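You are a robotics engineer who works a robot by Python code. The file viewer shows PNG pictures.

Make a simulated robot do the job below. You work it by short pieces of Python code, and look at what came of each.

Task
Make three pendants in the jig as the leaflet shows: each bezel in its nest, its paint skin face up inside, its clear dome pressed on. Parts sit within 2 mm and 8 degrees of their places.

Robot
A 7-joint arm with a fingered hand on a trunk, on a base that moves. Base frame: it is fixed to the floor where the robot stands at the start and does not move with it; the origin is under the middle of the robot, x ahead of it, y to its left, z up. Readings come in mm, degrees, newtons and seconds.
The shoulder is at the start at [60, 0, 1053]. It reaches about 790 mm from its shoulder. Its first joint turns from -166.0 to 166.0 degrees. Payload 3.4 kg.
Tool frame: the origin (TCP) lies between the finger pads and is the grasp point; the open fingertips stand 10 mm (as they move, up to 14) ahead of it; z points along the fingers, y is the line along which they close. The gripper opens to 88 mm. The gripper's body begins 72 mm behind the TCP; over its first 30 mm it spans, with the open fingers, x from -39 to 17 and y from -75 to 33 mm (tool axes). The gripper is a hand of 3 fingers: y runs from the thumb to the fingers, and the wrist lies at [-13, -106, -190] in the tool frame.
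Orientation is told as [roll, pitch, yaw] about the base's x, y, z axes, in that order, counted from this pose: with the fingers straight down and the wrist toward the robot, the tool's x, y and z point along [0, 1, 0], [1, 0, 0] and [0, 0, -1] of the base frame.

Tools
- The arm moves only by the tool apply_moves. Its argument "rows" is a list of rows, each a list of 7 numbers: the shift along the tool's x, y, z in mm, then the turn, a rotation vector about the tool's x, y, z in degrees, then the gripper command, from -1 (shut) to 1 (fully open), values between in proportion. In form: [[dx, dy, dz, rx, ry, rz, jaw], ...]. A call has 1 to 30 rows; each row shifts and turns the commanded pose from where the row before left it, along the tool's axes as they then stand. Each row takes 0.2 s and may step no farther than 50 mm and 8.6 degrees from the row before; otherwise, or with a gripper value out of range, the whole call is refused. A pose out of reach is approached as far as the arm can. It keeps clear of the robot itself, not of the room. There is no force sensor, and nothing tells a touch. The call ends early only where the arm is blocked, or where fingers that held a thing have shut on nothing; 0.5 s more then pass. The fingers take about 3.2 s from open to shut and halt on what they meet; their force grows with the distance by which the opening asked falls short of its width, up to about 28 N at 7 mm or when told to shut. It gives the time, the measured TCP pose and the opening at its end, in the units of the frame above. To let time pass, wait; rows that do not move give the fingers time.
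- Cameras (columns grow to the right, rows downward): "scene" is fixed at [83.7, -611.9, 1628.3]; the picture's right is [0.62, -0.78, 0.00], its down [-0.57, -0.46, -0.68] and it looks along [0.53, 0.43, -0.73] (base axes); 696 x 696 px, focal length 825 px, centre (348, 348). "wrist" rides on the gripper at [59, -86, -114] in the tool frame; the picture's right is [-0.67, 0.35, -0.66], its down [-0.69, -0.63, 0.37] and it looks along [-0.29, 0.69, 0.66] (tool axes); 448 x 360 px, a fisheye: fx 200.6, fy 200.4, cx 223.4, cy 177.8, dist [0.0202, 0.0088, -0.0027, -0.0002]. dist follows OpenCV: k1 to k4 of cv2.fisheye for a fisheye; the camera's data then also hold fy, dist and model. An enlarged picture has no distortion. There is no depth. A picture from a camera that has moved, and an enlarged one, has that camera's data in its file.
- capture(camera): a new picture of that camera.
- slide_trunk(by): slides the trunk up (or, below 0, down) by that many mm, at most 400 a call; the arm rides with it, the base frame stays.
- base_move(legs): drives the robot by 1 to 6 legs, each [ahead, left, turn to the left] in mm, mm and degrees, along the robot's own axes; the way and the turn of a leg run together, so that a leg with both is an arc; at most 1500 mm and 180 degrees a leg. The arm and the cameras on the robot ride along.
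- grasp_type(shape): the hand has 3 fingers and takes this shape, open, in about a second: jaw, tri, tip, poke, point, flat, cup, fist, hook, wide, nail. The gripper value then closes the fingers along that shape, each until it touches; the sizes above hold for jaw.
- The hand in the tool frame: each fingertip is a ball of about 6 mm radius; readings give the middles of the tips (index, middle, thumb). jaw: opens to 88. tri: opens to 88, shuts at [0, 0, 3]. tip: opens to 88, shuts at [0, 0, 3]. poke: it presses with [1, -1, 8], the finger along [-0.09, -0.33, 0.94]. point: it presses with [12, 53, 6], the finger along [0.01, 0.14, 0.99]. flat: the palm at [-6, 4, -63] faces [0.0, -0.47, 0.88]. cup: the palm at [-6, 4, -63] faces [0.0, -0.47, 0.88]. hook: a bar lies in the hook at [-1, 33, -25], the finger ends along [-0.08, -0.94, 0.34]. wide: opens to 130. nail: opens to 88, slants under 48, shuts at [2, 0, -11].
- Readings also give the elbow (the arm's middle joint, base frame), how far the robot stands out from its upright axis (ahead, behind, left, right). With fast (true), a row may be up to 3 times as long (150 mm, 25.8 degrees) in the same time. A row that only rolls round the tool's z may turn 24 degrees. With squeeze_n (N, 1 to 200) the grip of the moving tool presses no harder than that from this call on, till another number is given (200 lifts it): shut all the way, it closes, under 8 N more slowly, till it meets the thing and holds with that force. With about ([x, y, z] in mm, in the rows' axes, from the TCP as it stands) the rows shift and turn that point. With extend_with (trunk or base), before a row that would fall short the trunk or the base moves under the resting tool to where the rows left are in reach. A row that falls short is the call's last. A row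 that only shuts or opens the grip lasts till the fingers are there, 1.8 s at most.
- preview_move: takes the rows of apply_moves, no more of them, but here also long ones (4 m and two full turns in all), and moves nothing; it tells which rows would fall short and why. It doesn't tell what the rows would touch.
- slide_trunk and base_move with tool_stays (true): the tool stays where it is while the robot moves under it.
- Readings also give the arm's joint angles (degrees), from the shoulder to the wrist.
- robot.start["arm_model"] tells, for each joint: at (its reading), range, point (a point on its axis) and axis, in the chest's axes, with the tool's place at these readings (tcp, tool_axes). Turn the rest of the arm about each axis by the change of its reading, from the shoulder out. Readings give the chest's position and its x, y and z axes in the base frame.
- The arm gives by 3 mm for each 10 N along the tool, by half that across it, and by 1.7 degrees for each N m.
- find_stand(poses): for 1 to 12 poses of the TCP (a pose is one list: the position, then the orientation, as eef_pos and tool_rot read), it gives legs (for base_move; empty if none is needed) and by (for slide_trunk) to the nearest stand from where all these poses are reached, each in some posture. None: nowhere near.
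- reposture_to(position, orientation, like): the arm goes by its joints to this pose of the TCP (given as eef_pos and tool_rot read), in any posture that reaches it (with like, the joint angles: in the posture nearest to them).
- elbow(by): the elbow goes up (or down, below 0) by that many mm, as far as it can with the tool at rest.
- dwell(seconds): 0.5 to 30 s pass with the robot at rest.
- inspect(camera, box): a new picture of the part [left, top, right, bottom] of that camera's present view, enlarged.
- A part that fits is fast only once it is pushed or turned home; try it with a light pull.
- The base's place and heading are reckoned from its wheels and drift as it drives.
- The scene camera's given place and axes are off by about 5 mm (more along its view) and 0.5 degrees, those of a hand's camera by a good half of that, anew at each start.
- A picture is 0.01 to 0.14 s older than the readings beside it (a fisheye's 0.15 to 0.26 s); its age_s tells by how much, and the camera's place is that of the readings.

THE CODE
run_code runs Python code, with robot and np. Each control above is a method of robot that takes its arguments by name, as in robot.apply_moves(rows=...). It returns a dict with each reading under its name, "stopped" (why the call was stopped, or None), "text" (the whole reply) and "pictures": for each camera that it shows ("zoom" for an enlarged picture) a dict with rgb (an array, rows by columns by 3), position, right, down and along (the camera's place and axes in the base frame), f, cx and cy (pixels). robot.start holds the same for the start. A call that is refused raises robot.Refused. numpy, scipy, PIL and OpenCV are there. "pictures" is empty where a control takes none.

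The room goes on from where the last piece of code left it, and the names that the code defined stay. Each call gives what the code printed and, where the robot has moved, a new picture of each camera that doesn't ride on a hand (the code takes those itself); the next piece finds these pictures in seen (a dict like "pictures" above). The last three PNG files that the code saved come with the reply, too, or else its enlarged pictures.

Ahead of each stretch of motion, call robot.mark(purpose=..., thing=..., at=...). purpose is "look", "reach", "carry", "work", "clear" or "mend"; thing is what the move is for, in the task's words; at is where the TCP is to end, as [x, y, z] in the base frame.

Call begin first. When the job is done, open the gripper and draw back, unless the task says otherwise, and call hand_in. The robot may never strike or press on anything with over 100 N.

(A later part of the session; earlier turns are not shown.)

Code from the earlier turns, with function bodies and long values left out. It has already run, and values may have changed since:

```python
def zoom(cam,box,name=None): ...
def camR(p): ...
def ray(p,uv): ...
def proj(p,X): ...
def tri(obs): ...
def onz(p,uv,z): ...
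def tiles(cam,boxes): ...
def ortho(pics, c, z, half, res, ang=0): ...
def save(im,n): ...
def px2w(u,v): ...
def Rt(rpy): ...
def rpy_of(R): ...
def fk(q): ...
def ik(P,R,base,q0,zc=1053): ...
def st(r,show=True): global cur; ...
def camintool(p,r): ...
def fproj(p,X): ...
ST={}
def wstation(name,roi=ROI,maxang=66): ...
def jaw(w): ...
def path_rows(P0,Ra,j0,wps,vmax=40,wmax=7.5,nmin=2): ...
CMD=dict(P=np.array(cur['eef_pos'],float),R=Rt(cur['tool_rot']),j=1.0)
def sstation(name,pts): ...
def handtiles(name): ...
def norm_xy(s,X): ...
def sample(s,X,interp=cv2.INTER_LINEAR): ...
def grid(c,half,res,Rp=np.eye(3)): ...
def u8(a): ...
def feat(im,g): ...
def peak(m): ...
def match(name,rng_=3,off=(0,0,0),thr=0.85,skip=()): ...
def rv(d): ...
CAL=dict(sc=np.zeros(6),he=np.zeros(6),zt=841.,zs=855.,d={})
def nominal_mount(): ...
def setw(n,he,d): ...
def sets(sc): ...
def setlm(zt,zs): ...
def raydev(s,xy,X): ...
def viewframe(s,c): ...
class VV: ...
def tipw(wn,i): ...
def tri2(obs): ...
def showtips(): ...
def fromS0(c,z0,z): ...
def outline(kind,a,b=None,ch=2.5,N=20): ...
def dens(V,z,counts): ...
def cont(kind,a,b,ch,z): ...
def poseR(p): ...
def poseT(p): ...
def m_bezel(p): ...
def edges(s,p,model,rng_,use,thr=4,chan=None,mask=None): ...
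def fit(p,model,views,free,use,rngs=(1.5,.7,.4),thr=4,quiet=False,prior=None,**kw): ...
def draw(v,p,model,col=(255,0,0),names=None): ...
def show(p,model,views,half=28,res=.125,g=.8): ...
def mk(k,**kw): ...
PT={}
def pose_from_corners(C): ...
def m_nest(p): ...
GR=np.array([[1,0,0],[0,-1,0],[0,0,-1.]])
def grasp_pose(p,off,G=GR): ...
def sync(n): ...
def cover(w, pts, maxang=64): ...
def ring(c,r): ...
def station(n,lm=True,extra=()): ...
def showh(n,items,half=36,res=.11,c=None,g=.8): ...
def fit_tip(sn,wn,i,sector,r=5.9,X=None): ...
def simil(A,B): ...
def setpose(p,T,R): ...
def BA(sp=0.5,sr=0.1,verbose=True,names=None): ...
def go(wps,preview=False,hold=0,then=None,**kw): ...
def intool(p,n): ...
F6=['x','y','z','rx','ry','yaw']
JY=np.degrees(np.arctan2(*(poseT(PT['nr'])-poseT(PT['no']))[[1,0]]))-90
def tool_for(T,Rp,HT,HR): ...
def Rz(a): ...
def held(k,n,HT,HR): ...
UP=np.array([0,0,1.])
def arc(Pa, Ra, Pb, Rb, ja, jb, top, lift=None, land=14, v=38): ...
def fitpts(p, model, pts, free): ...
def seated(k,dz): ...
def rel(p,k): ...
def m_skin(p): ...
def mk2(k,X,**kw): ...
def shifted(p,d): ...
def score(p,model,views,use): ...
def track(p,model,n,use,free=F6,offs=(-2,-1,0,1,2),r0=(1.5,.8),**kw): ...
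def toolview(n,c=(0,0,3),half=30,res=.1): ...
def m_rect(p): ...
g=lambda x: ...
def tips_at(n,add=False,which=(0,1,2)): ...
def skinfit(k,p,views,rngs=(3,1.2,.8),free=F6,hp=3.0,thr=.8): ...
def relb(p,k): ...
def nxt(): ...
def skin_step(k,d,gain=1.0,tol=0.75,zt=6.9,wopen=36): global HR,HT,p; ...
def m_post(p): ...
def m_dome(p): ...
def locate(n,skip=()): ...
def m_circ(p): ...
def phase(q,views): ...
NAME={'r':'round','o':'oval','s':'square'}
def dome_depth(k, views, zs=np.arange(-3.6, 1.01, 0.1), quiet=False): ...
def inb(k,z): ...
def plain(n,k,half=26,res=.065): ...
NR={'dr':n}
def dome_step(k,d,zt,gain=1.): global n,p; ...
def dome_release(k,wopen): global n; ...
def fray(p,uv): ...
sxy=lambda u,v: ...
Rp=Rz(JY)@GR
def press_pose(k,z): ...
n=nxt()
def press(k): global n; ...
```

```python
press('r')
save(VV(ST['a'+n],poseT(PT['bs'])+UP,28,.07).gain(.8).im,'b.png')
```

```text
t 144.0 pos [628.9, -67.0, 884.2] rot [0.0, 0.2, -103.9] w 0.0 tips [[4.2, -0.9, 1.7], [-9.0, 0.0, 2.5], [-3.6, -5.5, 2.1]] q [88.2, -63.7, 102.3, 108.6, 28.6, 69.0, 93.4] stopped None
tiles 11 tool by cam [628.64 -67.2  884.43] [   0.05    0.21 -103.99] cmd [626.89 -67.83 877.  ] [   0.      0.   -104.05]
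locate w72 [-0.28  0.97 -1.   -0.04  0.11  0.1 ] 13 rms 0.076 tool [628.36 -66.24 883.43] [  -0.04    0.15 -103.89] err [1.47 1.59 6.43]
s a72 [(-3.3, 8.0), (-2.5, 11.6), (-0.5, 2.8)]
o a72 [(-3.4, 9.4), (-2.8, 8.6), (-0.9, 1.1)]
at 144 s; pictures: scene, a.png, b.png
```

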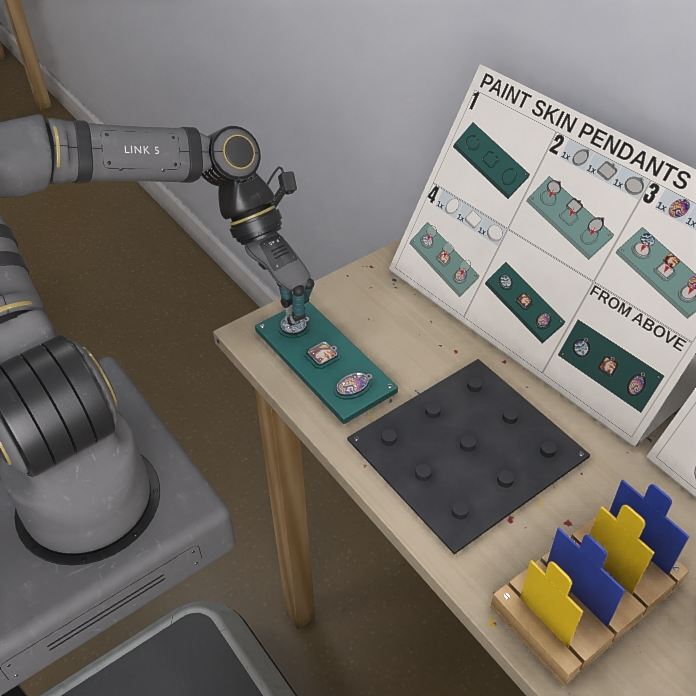

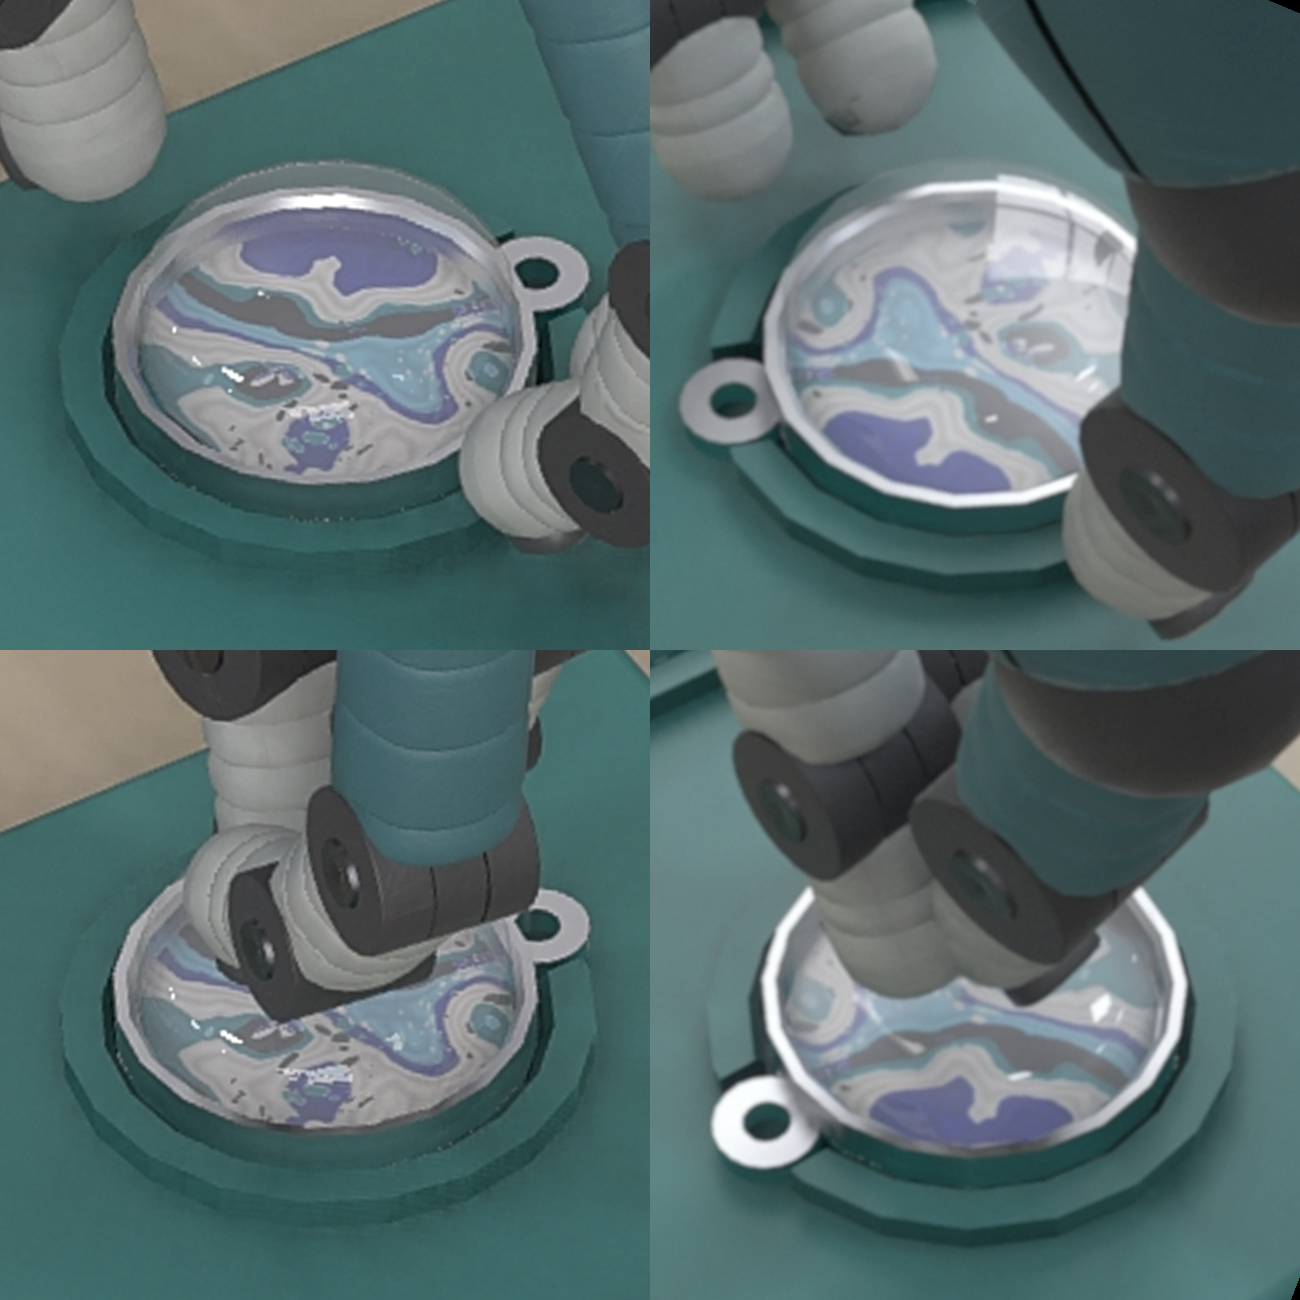

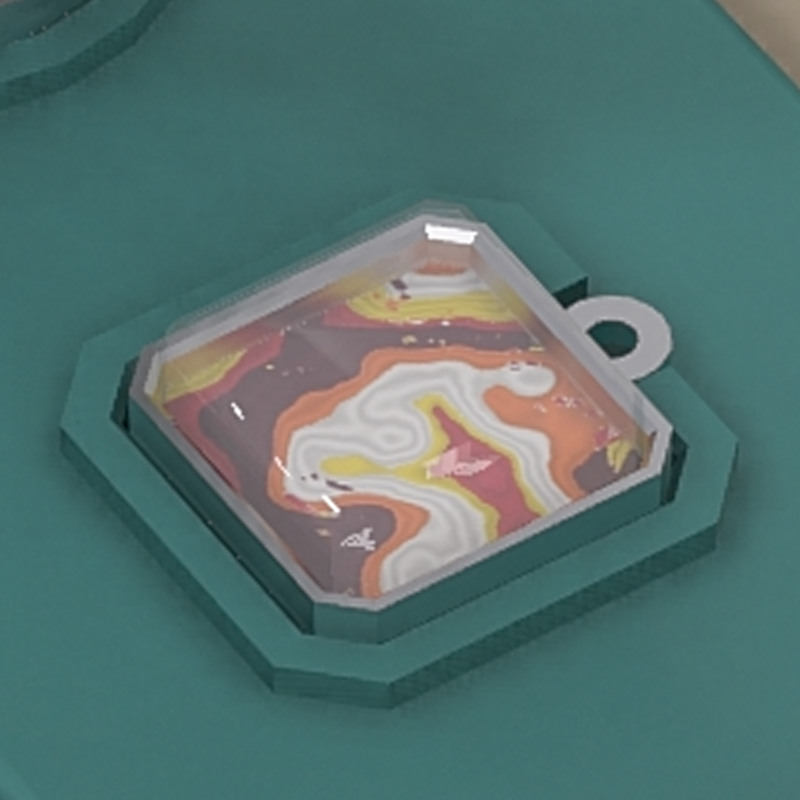

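```python
def pull_pose(k,z): b=PT['b'+k];P=poseT(b)-Rp@np.array([-1.8,-0.4,0]);P[2]=z;return P
robot.mark(purpose='work',thing='round clear dome',at=list(map(float,pull_pose('r',876.4))))
A=CMD['P'].copy();A[2]=888
go([(A,Rp,-1,8),(pull_pose('r',890),Rp,jaw(14),3)],then=jaw(40),squeeze_n=2)
go([(pull_pose('r',876.5)-[.5,.5,0],Rp,jaw(40),6)],hold=3)
n=nxt();station(n,extra=[poseT(PT['br'])]);locate(n)
PT['br']=fit(PT['br'],m_bezel,['s'+n,'w'+n],['x','y','z','yaw'],['rim','loop'],(.6,.4));rel(PT['br'],'br');t,_=intool(PT['br'],n)
dome_depth('dr',['s'+n,'w'+n])
save(plain(n,'dr',half=32,res=.09),'a.png')
```

```text
t 145.9 pos [628.7, -65.6, 890.5] rot [-0.1, -0.2, -104.0] w 39.6 tips [[4.9, 26.5, 3.0], [-8.8, 26.4, 3.9], [0.2, -26.7, 2.2]] q [87.6, -63.3, 101.3, 108.2, 27.9, 70.3, 93.4] stopped None
t 147.4 pos [627.9, -67.5, 877.8] rot [-0.1, -0.2, -104.0] w 40.0 tips [[4.9, 26.5, 3.0], [-8.8, 26.4, 3.9], [0.2, -26.7, 2.2]] q [88.3, -64.4, 103.0, 108.5, 29.0, 68.9, 93.8] stopped None
tiles 11 tool by cam [628.8  -66.45 878.3 ] [  -0.22   -0.12 -103.96] cmd [627.31 -65.88 876.5 ] [   0.      0.   -104.05]
locate w73 [-0.51  1.28 -0.21  0.06 -0.05 -0.01] 13 rms 0.047 tool [628.29 -65.17 878.09] [  -0.19   -0.04 -103.97] err [0.98 0.71 1.59]
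{'x': 626.16, 'y': -64.71, 'z': 866.87, 'yaw': -14.9} [39, 22] med 0.046
rel nest [-0.02  0.18  2.31] rx,ry,dyaw 0 0 -0.85
in tool [-2.14  0.07 11.22] [0.04 0.19 0.93]
s73 [(-2.9, 8.4)]
w73 [(-3.1, 6.5), (-2.6, 8.0), (-1.7, 8.4)]
at 147 s; pictures: scene, a.png
```

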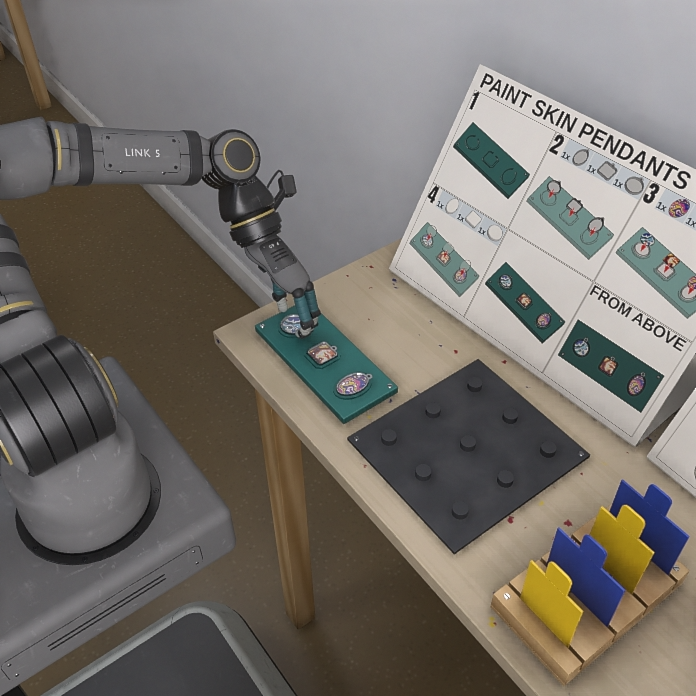

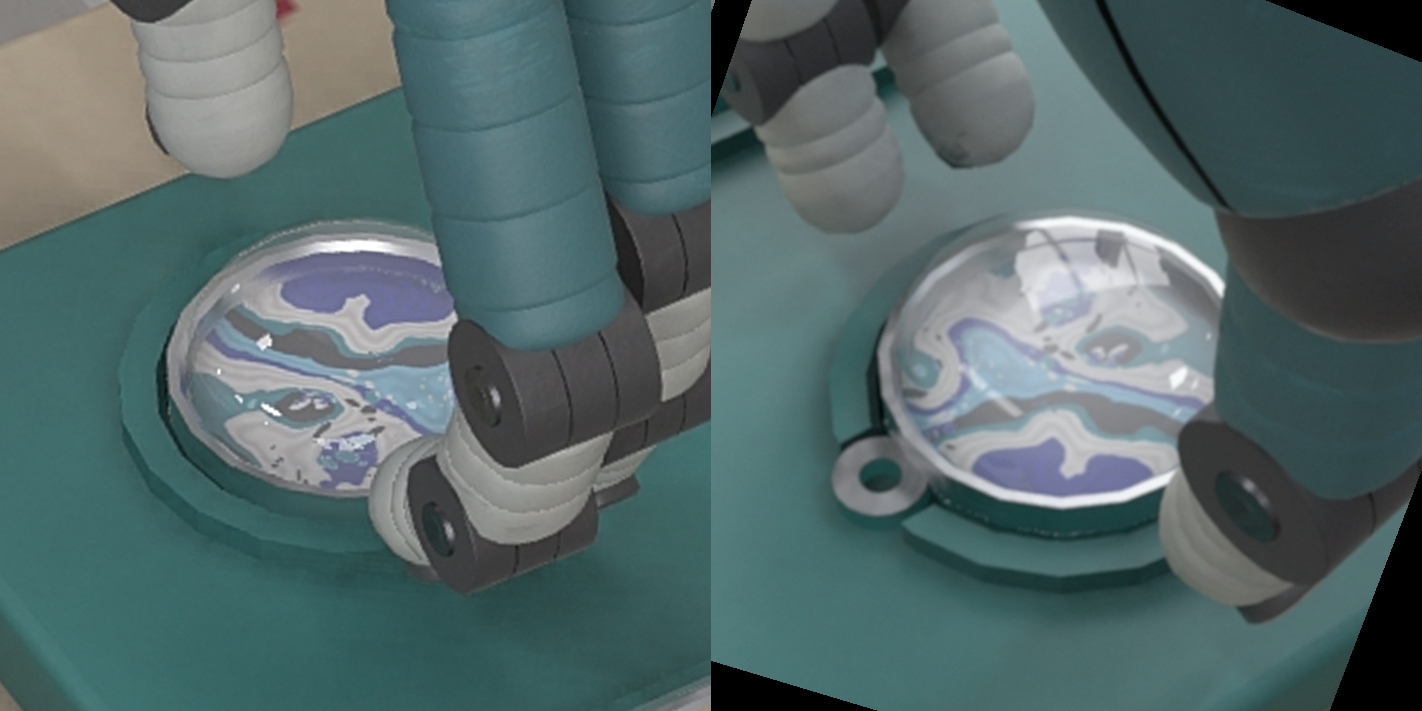

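```python
def nearmask(k): 
    c=poseT(PT['b'+k])
    def m(s,P):
        dv=s['P']-c;u=(P-c)[:,:2];loop=(P[:,2]<P[:,2].max()+1)&(len(P)==24)
        return loop|((u@dv[:2])/np.linalg.norm(dv[:2])>-3)
    return m
def bezfit(k,n,dz=0,free=['x','y','z','yaw']):
    q=fit(dict(PT['b'+k],z=867.43+dz),m_bezel,['s'+n,'w'+n],free,['rim','loop'],(1.2,.7,.4),mask=nearmask(k));rel(q,'b'+k);return q
PT['br']=bezfit('r',n);NB=n
def pull(k,w,dz):
    global n
    go([(CMD['P']+UP*dz,Rp,CMD['j'])],then=jaw(w),hold=2,squeeze_n=2,nmin=1)
    go([(CMD['P']+UP*1.9,Rp,CMD['j'],1.2)],hold=2)
    n=nxt();station(n,extra=[poseT(PT['b'+k])]);locate(n)
    q=bezfit(k,n,dz=1,free=F6)
    save(np.vstack([plain(NB,'d'+k,half=30,res=.09),plain(n,'d'+k,half=30,res=.09)]),'a.png');return q
q=pull('r',20,-1.9)
```

```text
{'x': 625.7, 'y': -65.09, 'z': 867.54, 'yaw': -14.01} [27, 33] med 0.018
rel nest [-0.37 -0.3   2.98] rx,ry,dyaw 0 0 0.04
t 149.2 pos [628.6, -66.2, 876.8] rot [-0.1, -0.2, -104.0] w 21.7 tips [[4.3, 16.4, 3.4], [-10.1, 18.3, 4.1], [0.2, -19.0, 3.2]] q [88.4, -64.5, 103.1, 108.3, 29.1, 68.8, 93.9] stopped None
t 150.5 pos [629.3, -63.8, 879.3] rot [-0.1, -0.2, -104.0] w 23.1 tips [[5.0, 14.7, 2.9], [-9.7, 16.8, 3.3], [-0.3, -16.3, 2.3]] q [88.3, -64.4, 102.9, 108.3, 29.0, 69.1, 93.8] stopped None
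tiles 11 tool by cam [630.01 -66.66 877.84] [  -0.24   -0.06 -103.94] cmd [627.31 -65.88 876.5 ] [   0.      0.   -104.05]
locate w74 [-1.39  2.11  0.64 -0.03 -0.01  0.01] 13 rms 0.078 tool [628.62 -64.55 878.48] [  -0.22   -0.09 -103.93] err [1.31 1.32 1.98]
{'x': 626.24, 'y': -64.33, 'z': 867.52, 'rx': 0.33, 'ry': 0.4, 'yaw': -14.14} [25, 28] med 0.026
rel nest [-0.03  0.57  2.95] rx,ry,dyaw 0.33 0.4 -0.09
at 151 s; pictures: scene, a.png
```

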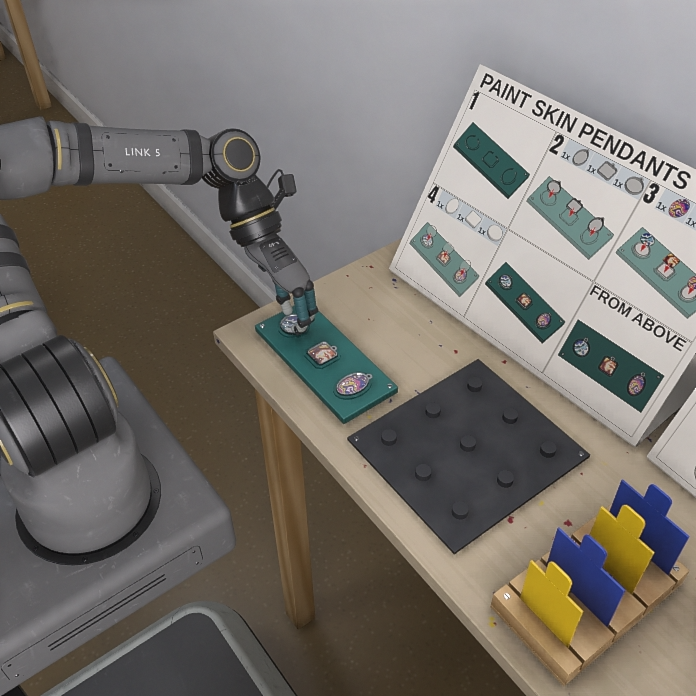

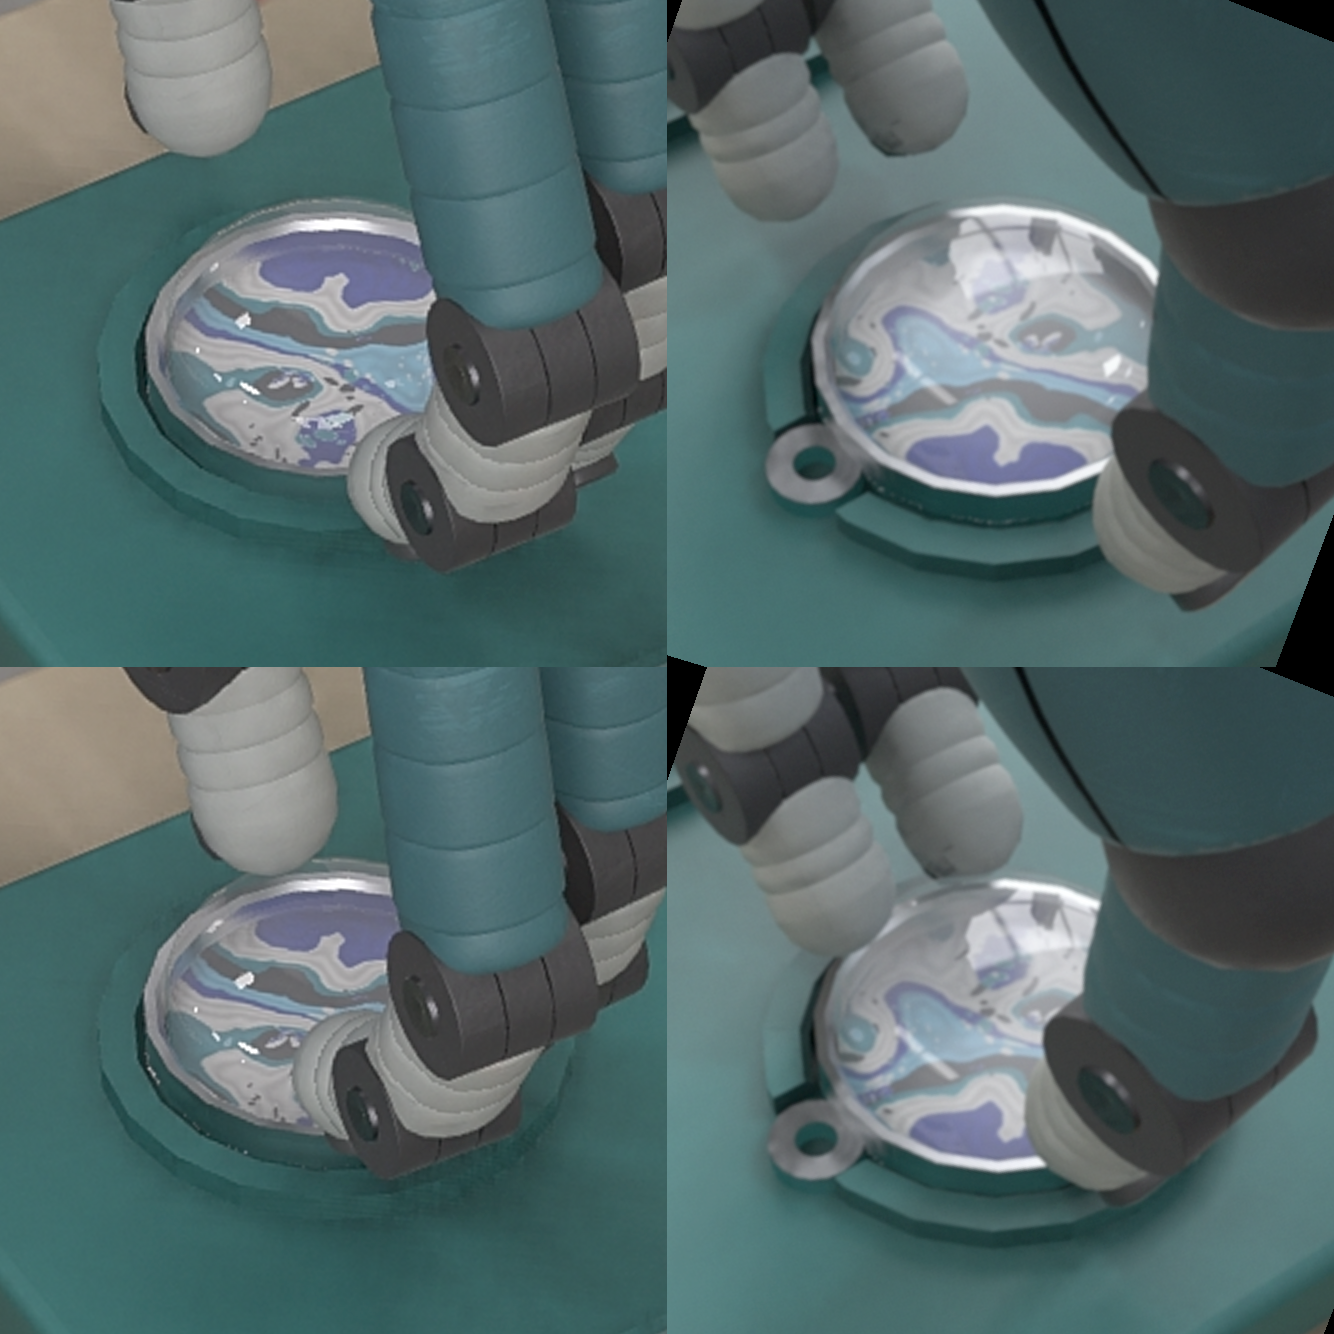

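```python
P0=CMD['P'].copy()
END=np.array([575.,10.,1010.])
robot.mark(purpose='clear',thing='round clear dome',at=list(map(float,END)))
wps=[(P0+UP*1.0,Rp,jaw(30),1.0),(P0+UP*8,Rp,jaw(40),4),(P0+UP*35,Rp,jaw(52),14),(P0+np.array([-15,20,85.]),Rp,jaw(68),28),(END,Rp,1.0,28)]
rows=go(wps,preview=True)
print(len(rows));print(np.round(rows,2))
```

```text
every row is in reach
fingertips at the last pose, as now bent (base frame): [[577.0, -6.0, 1009.0], [562.0, -5.0, 1009.0], [580.0, 25.0, 1010.0]]
11
[[  0.     0.    -0.48   0.     0.     0.    -0.44]
 [  0.     0.    -2.3    0.     0.     0.    -0.26]
 [  0.     0.    -3.85   0.     0.     0.    -0.14]
 [  0.     0.   -10.07   0.     0.     0.    -0.  ]
 [  0.     0.   -13.49   0.     0.     0.     0.13]
 [ -6.03  -4.9  -20.34   0.     0.     0.     0.29]
 [ -9.37  -7.61 -24.13   0.     0.     0.     0.47]
 [-13.27 -11.66 -19.36   0.     0.     0.     0.63]
 [-16.2  -14.7  -15.79   0.     0.     0.     0.78]
 [-16.2  -14.7  -15.79   0.     0.     0.     0.93]
 [ -8.1   -7.35  -7.89   0.     0.     0.     1.  ]]
at 151 s; pictures: scene
```

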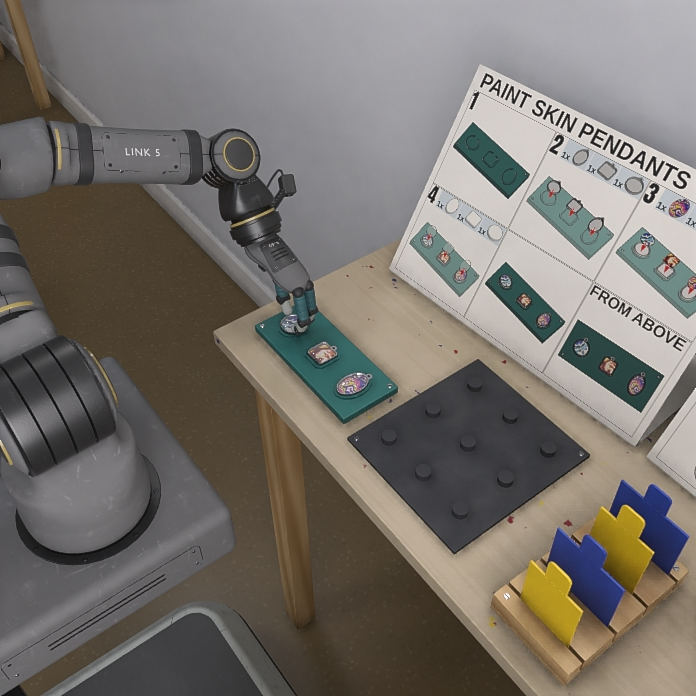

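```python
go(wps,hold=1)
sstation('aX',[poseT(PT['b'+j]) for j in 'rso']);sets(CAL['sc'])
for j in 'rso':
    print(j,end=' ');dome_depth('d'+j,['aX'])
zoom('scene',[255,290,405,430],'a.png')
zoom('scene',[545,300,675,420],'b.png')
```

```text
t 153.4 pos [576.3, 7.9, 1009.5] rot [0.0, -0.1, -104.0] w 84.0 tips [[4.9, 49.3, 1.6], [-10.4, 48.2, 3.2], [-0.7, -50.0, 1.1]] q [67.9, -55.7, 84.8, 104.6, 18.9, 91.1, 97.9] stopped None
r aX [(-3.5, 9.5), (-2.2, 11.6)]
s aX [(-2.6, 8.1), (-0.4, 2.4)]
o aX [(-3.4, 9.4), (-2.8, 8.4)]
at 153 s; pictures: scene, a.png, b.png
```

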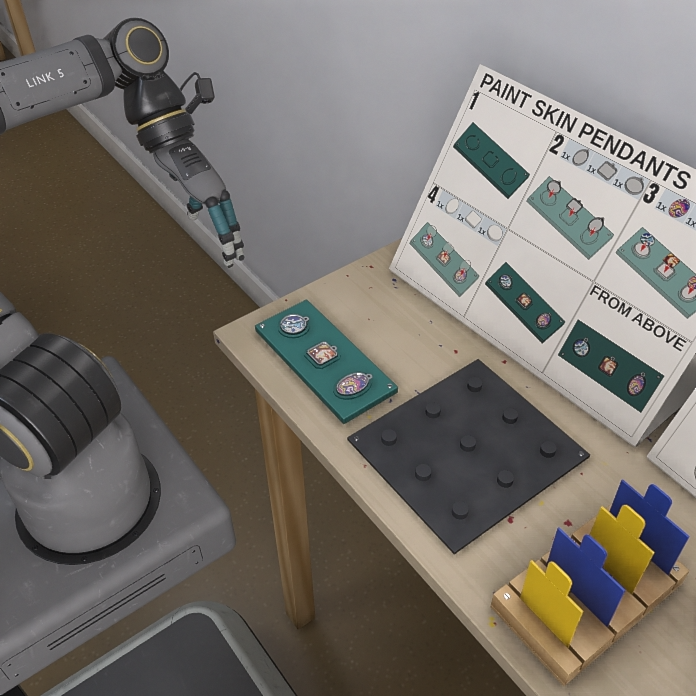

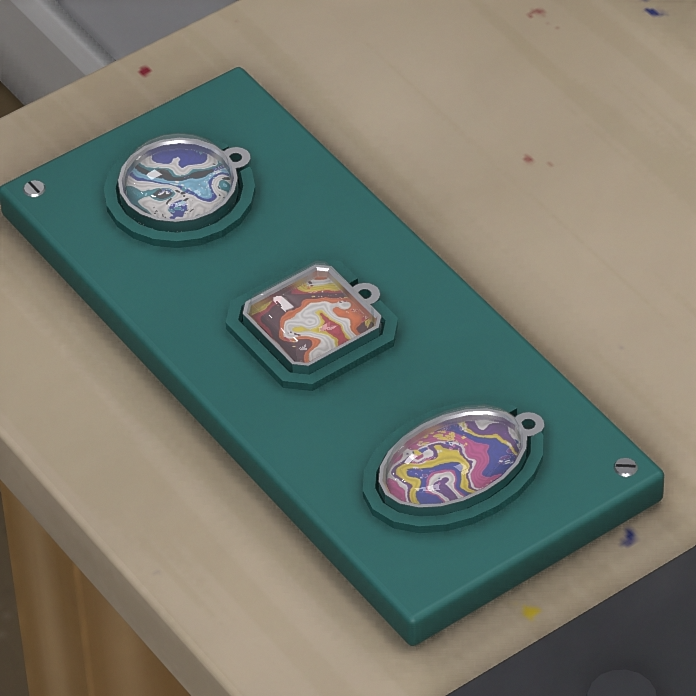

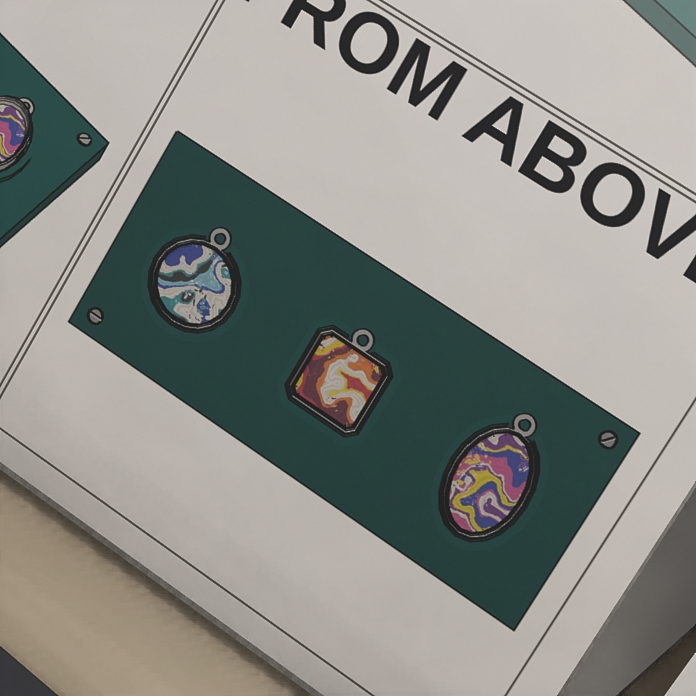

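```python
print(list(ST)[-26:]); print(NR)
for k in ('br','nr'): print(k,{a:(round(b,2) if isinstance(b,float) else b) for a,b in PT[k].items()})
av=[k for k in ST if k.startswith('a')][-5:]
print(av)
for j in 'rso':
    keep=dict(PT['b'+j])
    for v in av:
        try:
            q=fit(dict(keep),m_bezel,[v],['x','y','yaw'],['rim','loop'],(1.2,.7,.4),mask=nearmask(j))
            rel(q,'b'+j)
            PT['b'+j]=q
            print(j,end=' ');dome_depth('d'+j,[v])
        except Exception as e: print(j,v,e)
        PT['b'+j]=keep
ims=[np.hstack([VV(ST[v],poseT(PT['b'+j])+UP*1,22,.09).gain(.8).im for v in (av[0],av[-2],av[-1])]) for j in 'rso']
save(np.vstack(ims),'a.png')
```

```text
['s63', 'w64', 's64', 'w65', 's65', 'w66', 's66', 'w67', 's67', 'w68', 's68', 'w69', 's69', 'w70', 's70', 'w71', 's71', 'a71', 'w72', 's72', 'a72', 'w73', 's73', 'w74', 's74', 'aX']
{'dr': '54', 'ds': '62', 'do': '68'}
br {'x': 625.7, 'y': -65.09, 'z': 867.54, 'k': 'r', 'yaw': -14.01, 'a': np.float64(17.13), 'lx': np.float64(19.86), 'lr': 4.36, 'lz': -3.1, 'h': 5.2, 'rx': 0, 'ry': 0}
nr {'x': 626.14, 'y': -64.89, 'z': 864.56, 'k': 'r', 'yaw': np.float64(-14.08), 'a': np.float64(21.62), 'h': 2.5, 'w': 3.6, 'rx': 0, 'ry': 0}
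['a71', 'a72', 'aX']
{'x': 626.11, 'y': -64.53, 'yaw': -14.53} [57] med 0.029
rel nest [-0.11  0.34  2.98] rx,ry,dyaw 0 0 -0.47
r a71 [(-1.7, 12.0)]
{'x': 625.98, 'y': -64.76, 'yaw': -14.27} [51] med 0.034
rel nest [-0.18  0.08  2.98] rx,ry,dyaw 0 0 -0.22
r a72 [(-2.0, 2.2), (-0.9, 1.7), (0.5, 1.0)]
{'x': 626.18, 'y': -64.41, 'yaw': -14.11} [57] med 0.033
rel nest [-0.07  0.47  2.98] rx,ry,dyaw 0 0 -0.06
r aX [(-3.0, 11.6)]
{'x': 610.32, 'y': -128.02, 'yaw': -15.91} [39] med 0.12
rel nest [-0.07  0.14  2.96] rx,ry,dyaw 0 0 -1.86
s a71 [(-3.5, 1.1), (-2.8, 1.5), (-2.1, 1.1)]
{'x': 610.04, 'y': -128.6, 'yaw': -14.18} [55] med 0.023
rel nest [-0.2  -0.49  2.96] rx,ry,dyaw 0 0 -0.13
s a72 [(-3.3, 8.3), (-2.5, 11.7), (-0.4, 3.2)]
{'x': 610.02, 'y': -128.6, 'yaw': -14.16} [55] med 0.016
rel nest [-0.21 -0.5   2.96] rx,ry,dyaw 0 0 -0.11
s aX [(-2.5, 8.1), (-0.4, 2.8)]
{'x': 594.08, 'y': -191.76, 'yaw': -15.08} [59] med 0.039
rel nest [-0.37 -0.41  2.85] rx,ry,dyaw 0 0 -1.03
o a71 [(-3.2, 9.9), (-2.6, 10.0), (-0.9, 1.8)]
{'x': 594.07, 'y': -191.76, 'yaw': -15.11} [59] med 0.034
rel nest [-0.39 -0.41  2.85] rx,ry,dyaw 0 0 -1.06
o a72 [(-3.2, 9.7), (-2.6, 8.3), (-0.8, 1.0)]
{'x': 594.07, 'y': -191.76, 'yaw': -15.11} [59] med 0.034
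rel nest [-0.39 -0.41  2.85] rx,ry,dyaw 0 0 -1.06
o aX [(-3.2, 9.6), (-2.6, 8.1)]
at 153 s; pictures: a.png
```

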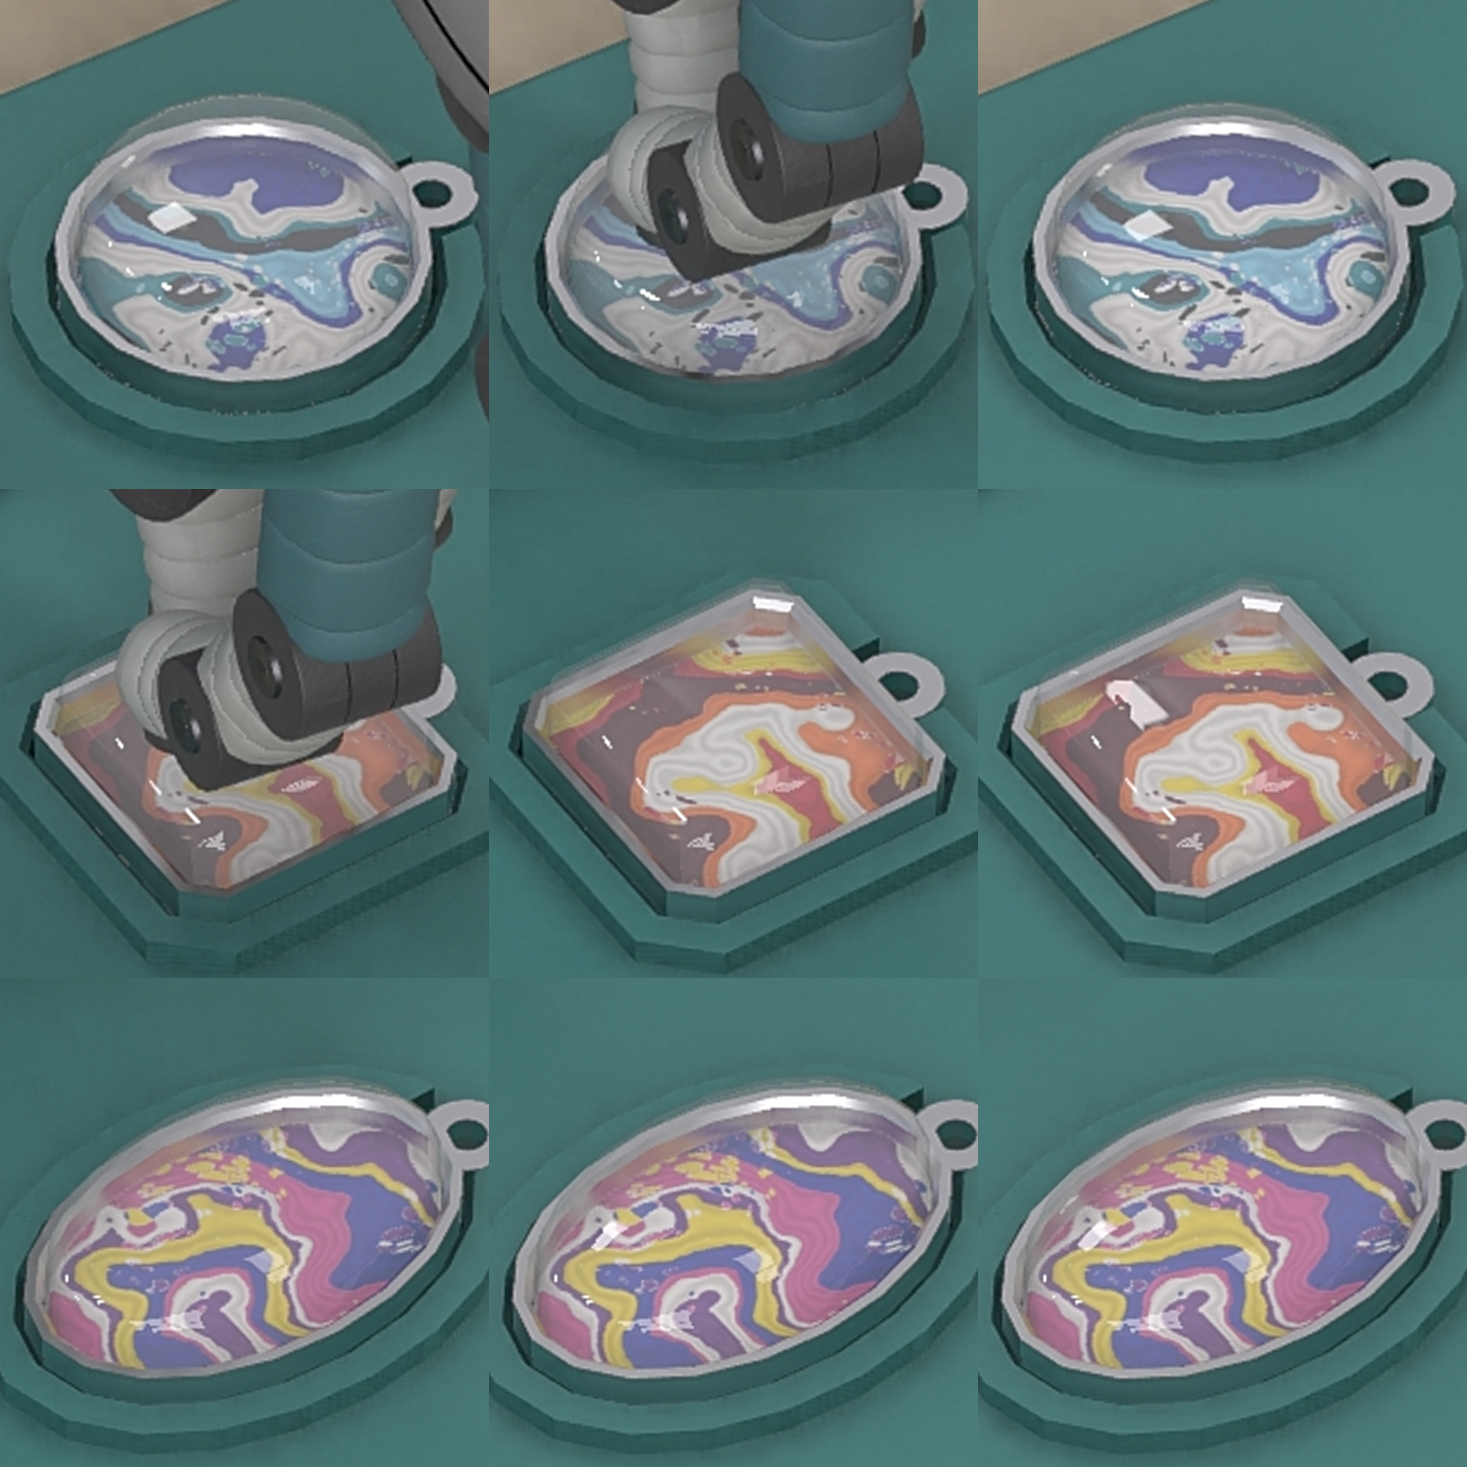

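Request:
hand_in()

```text
Handed in.
```

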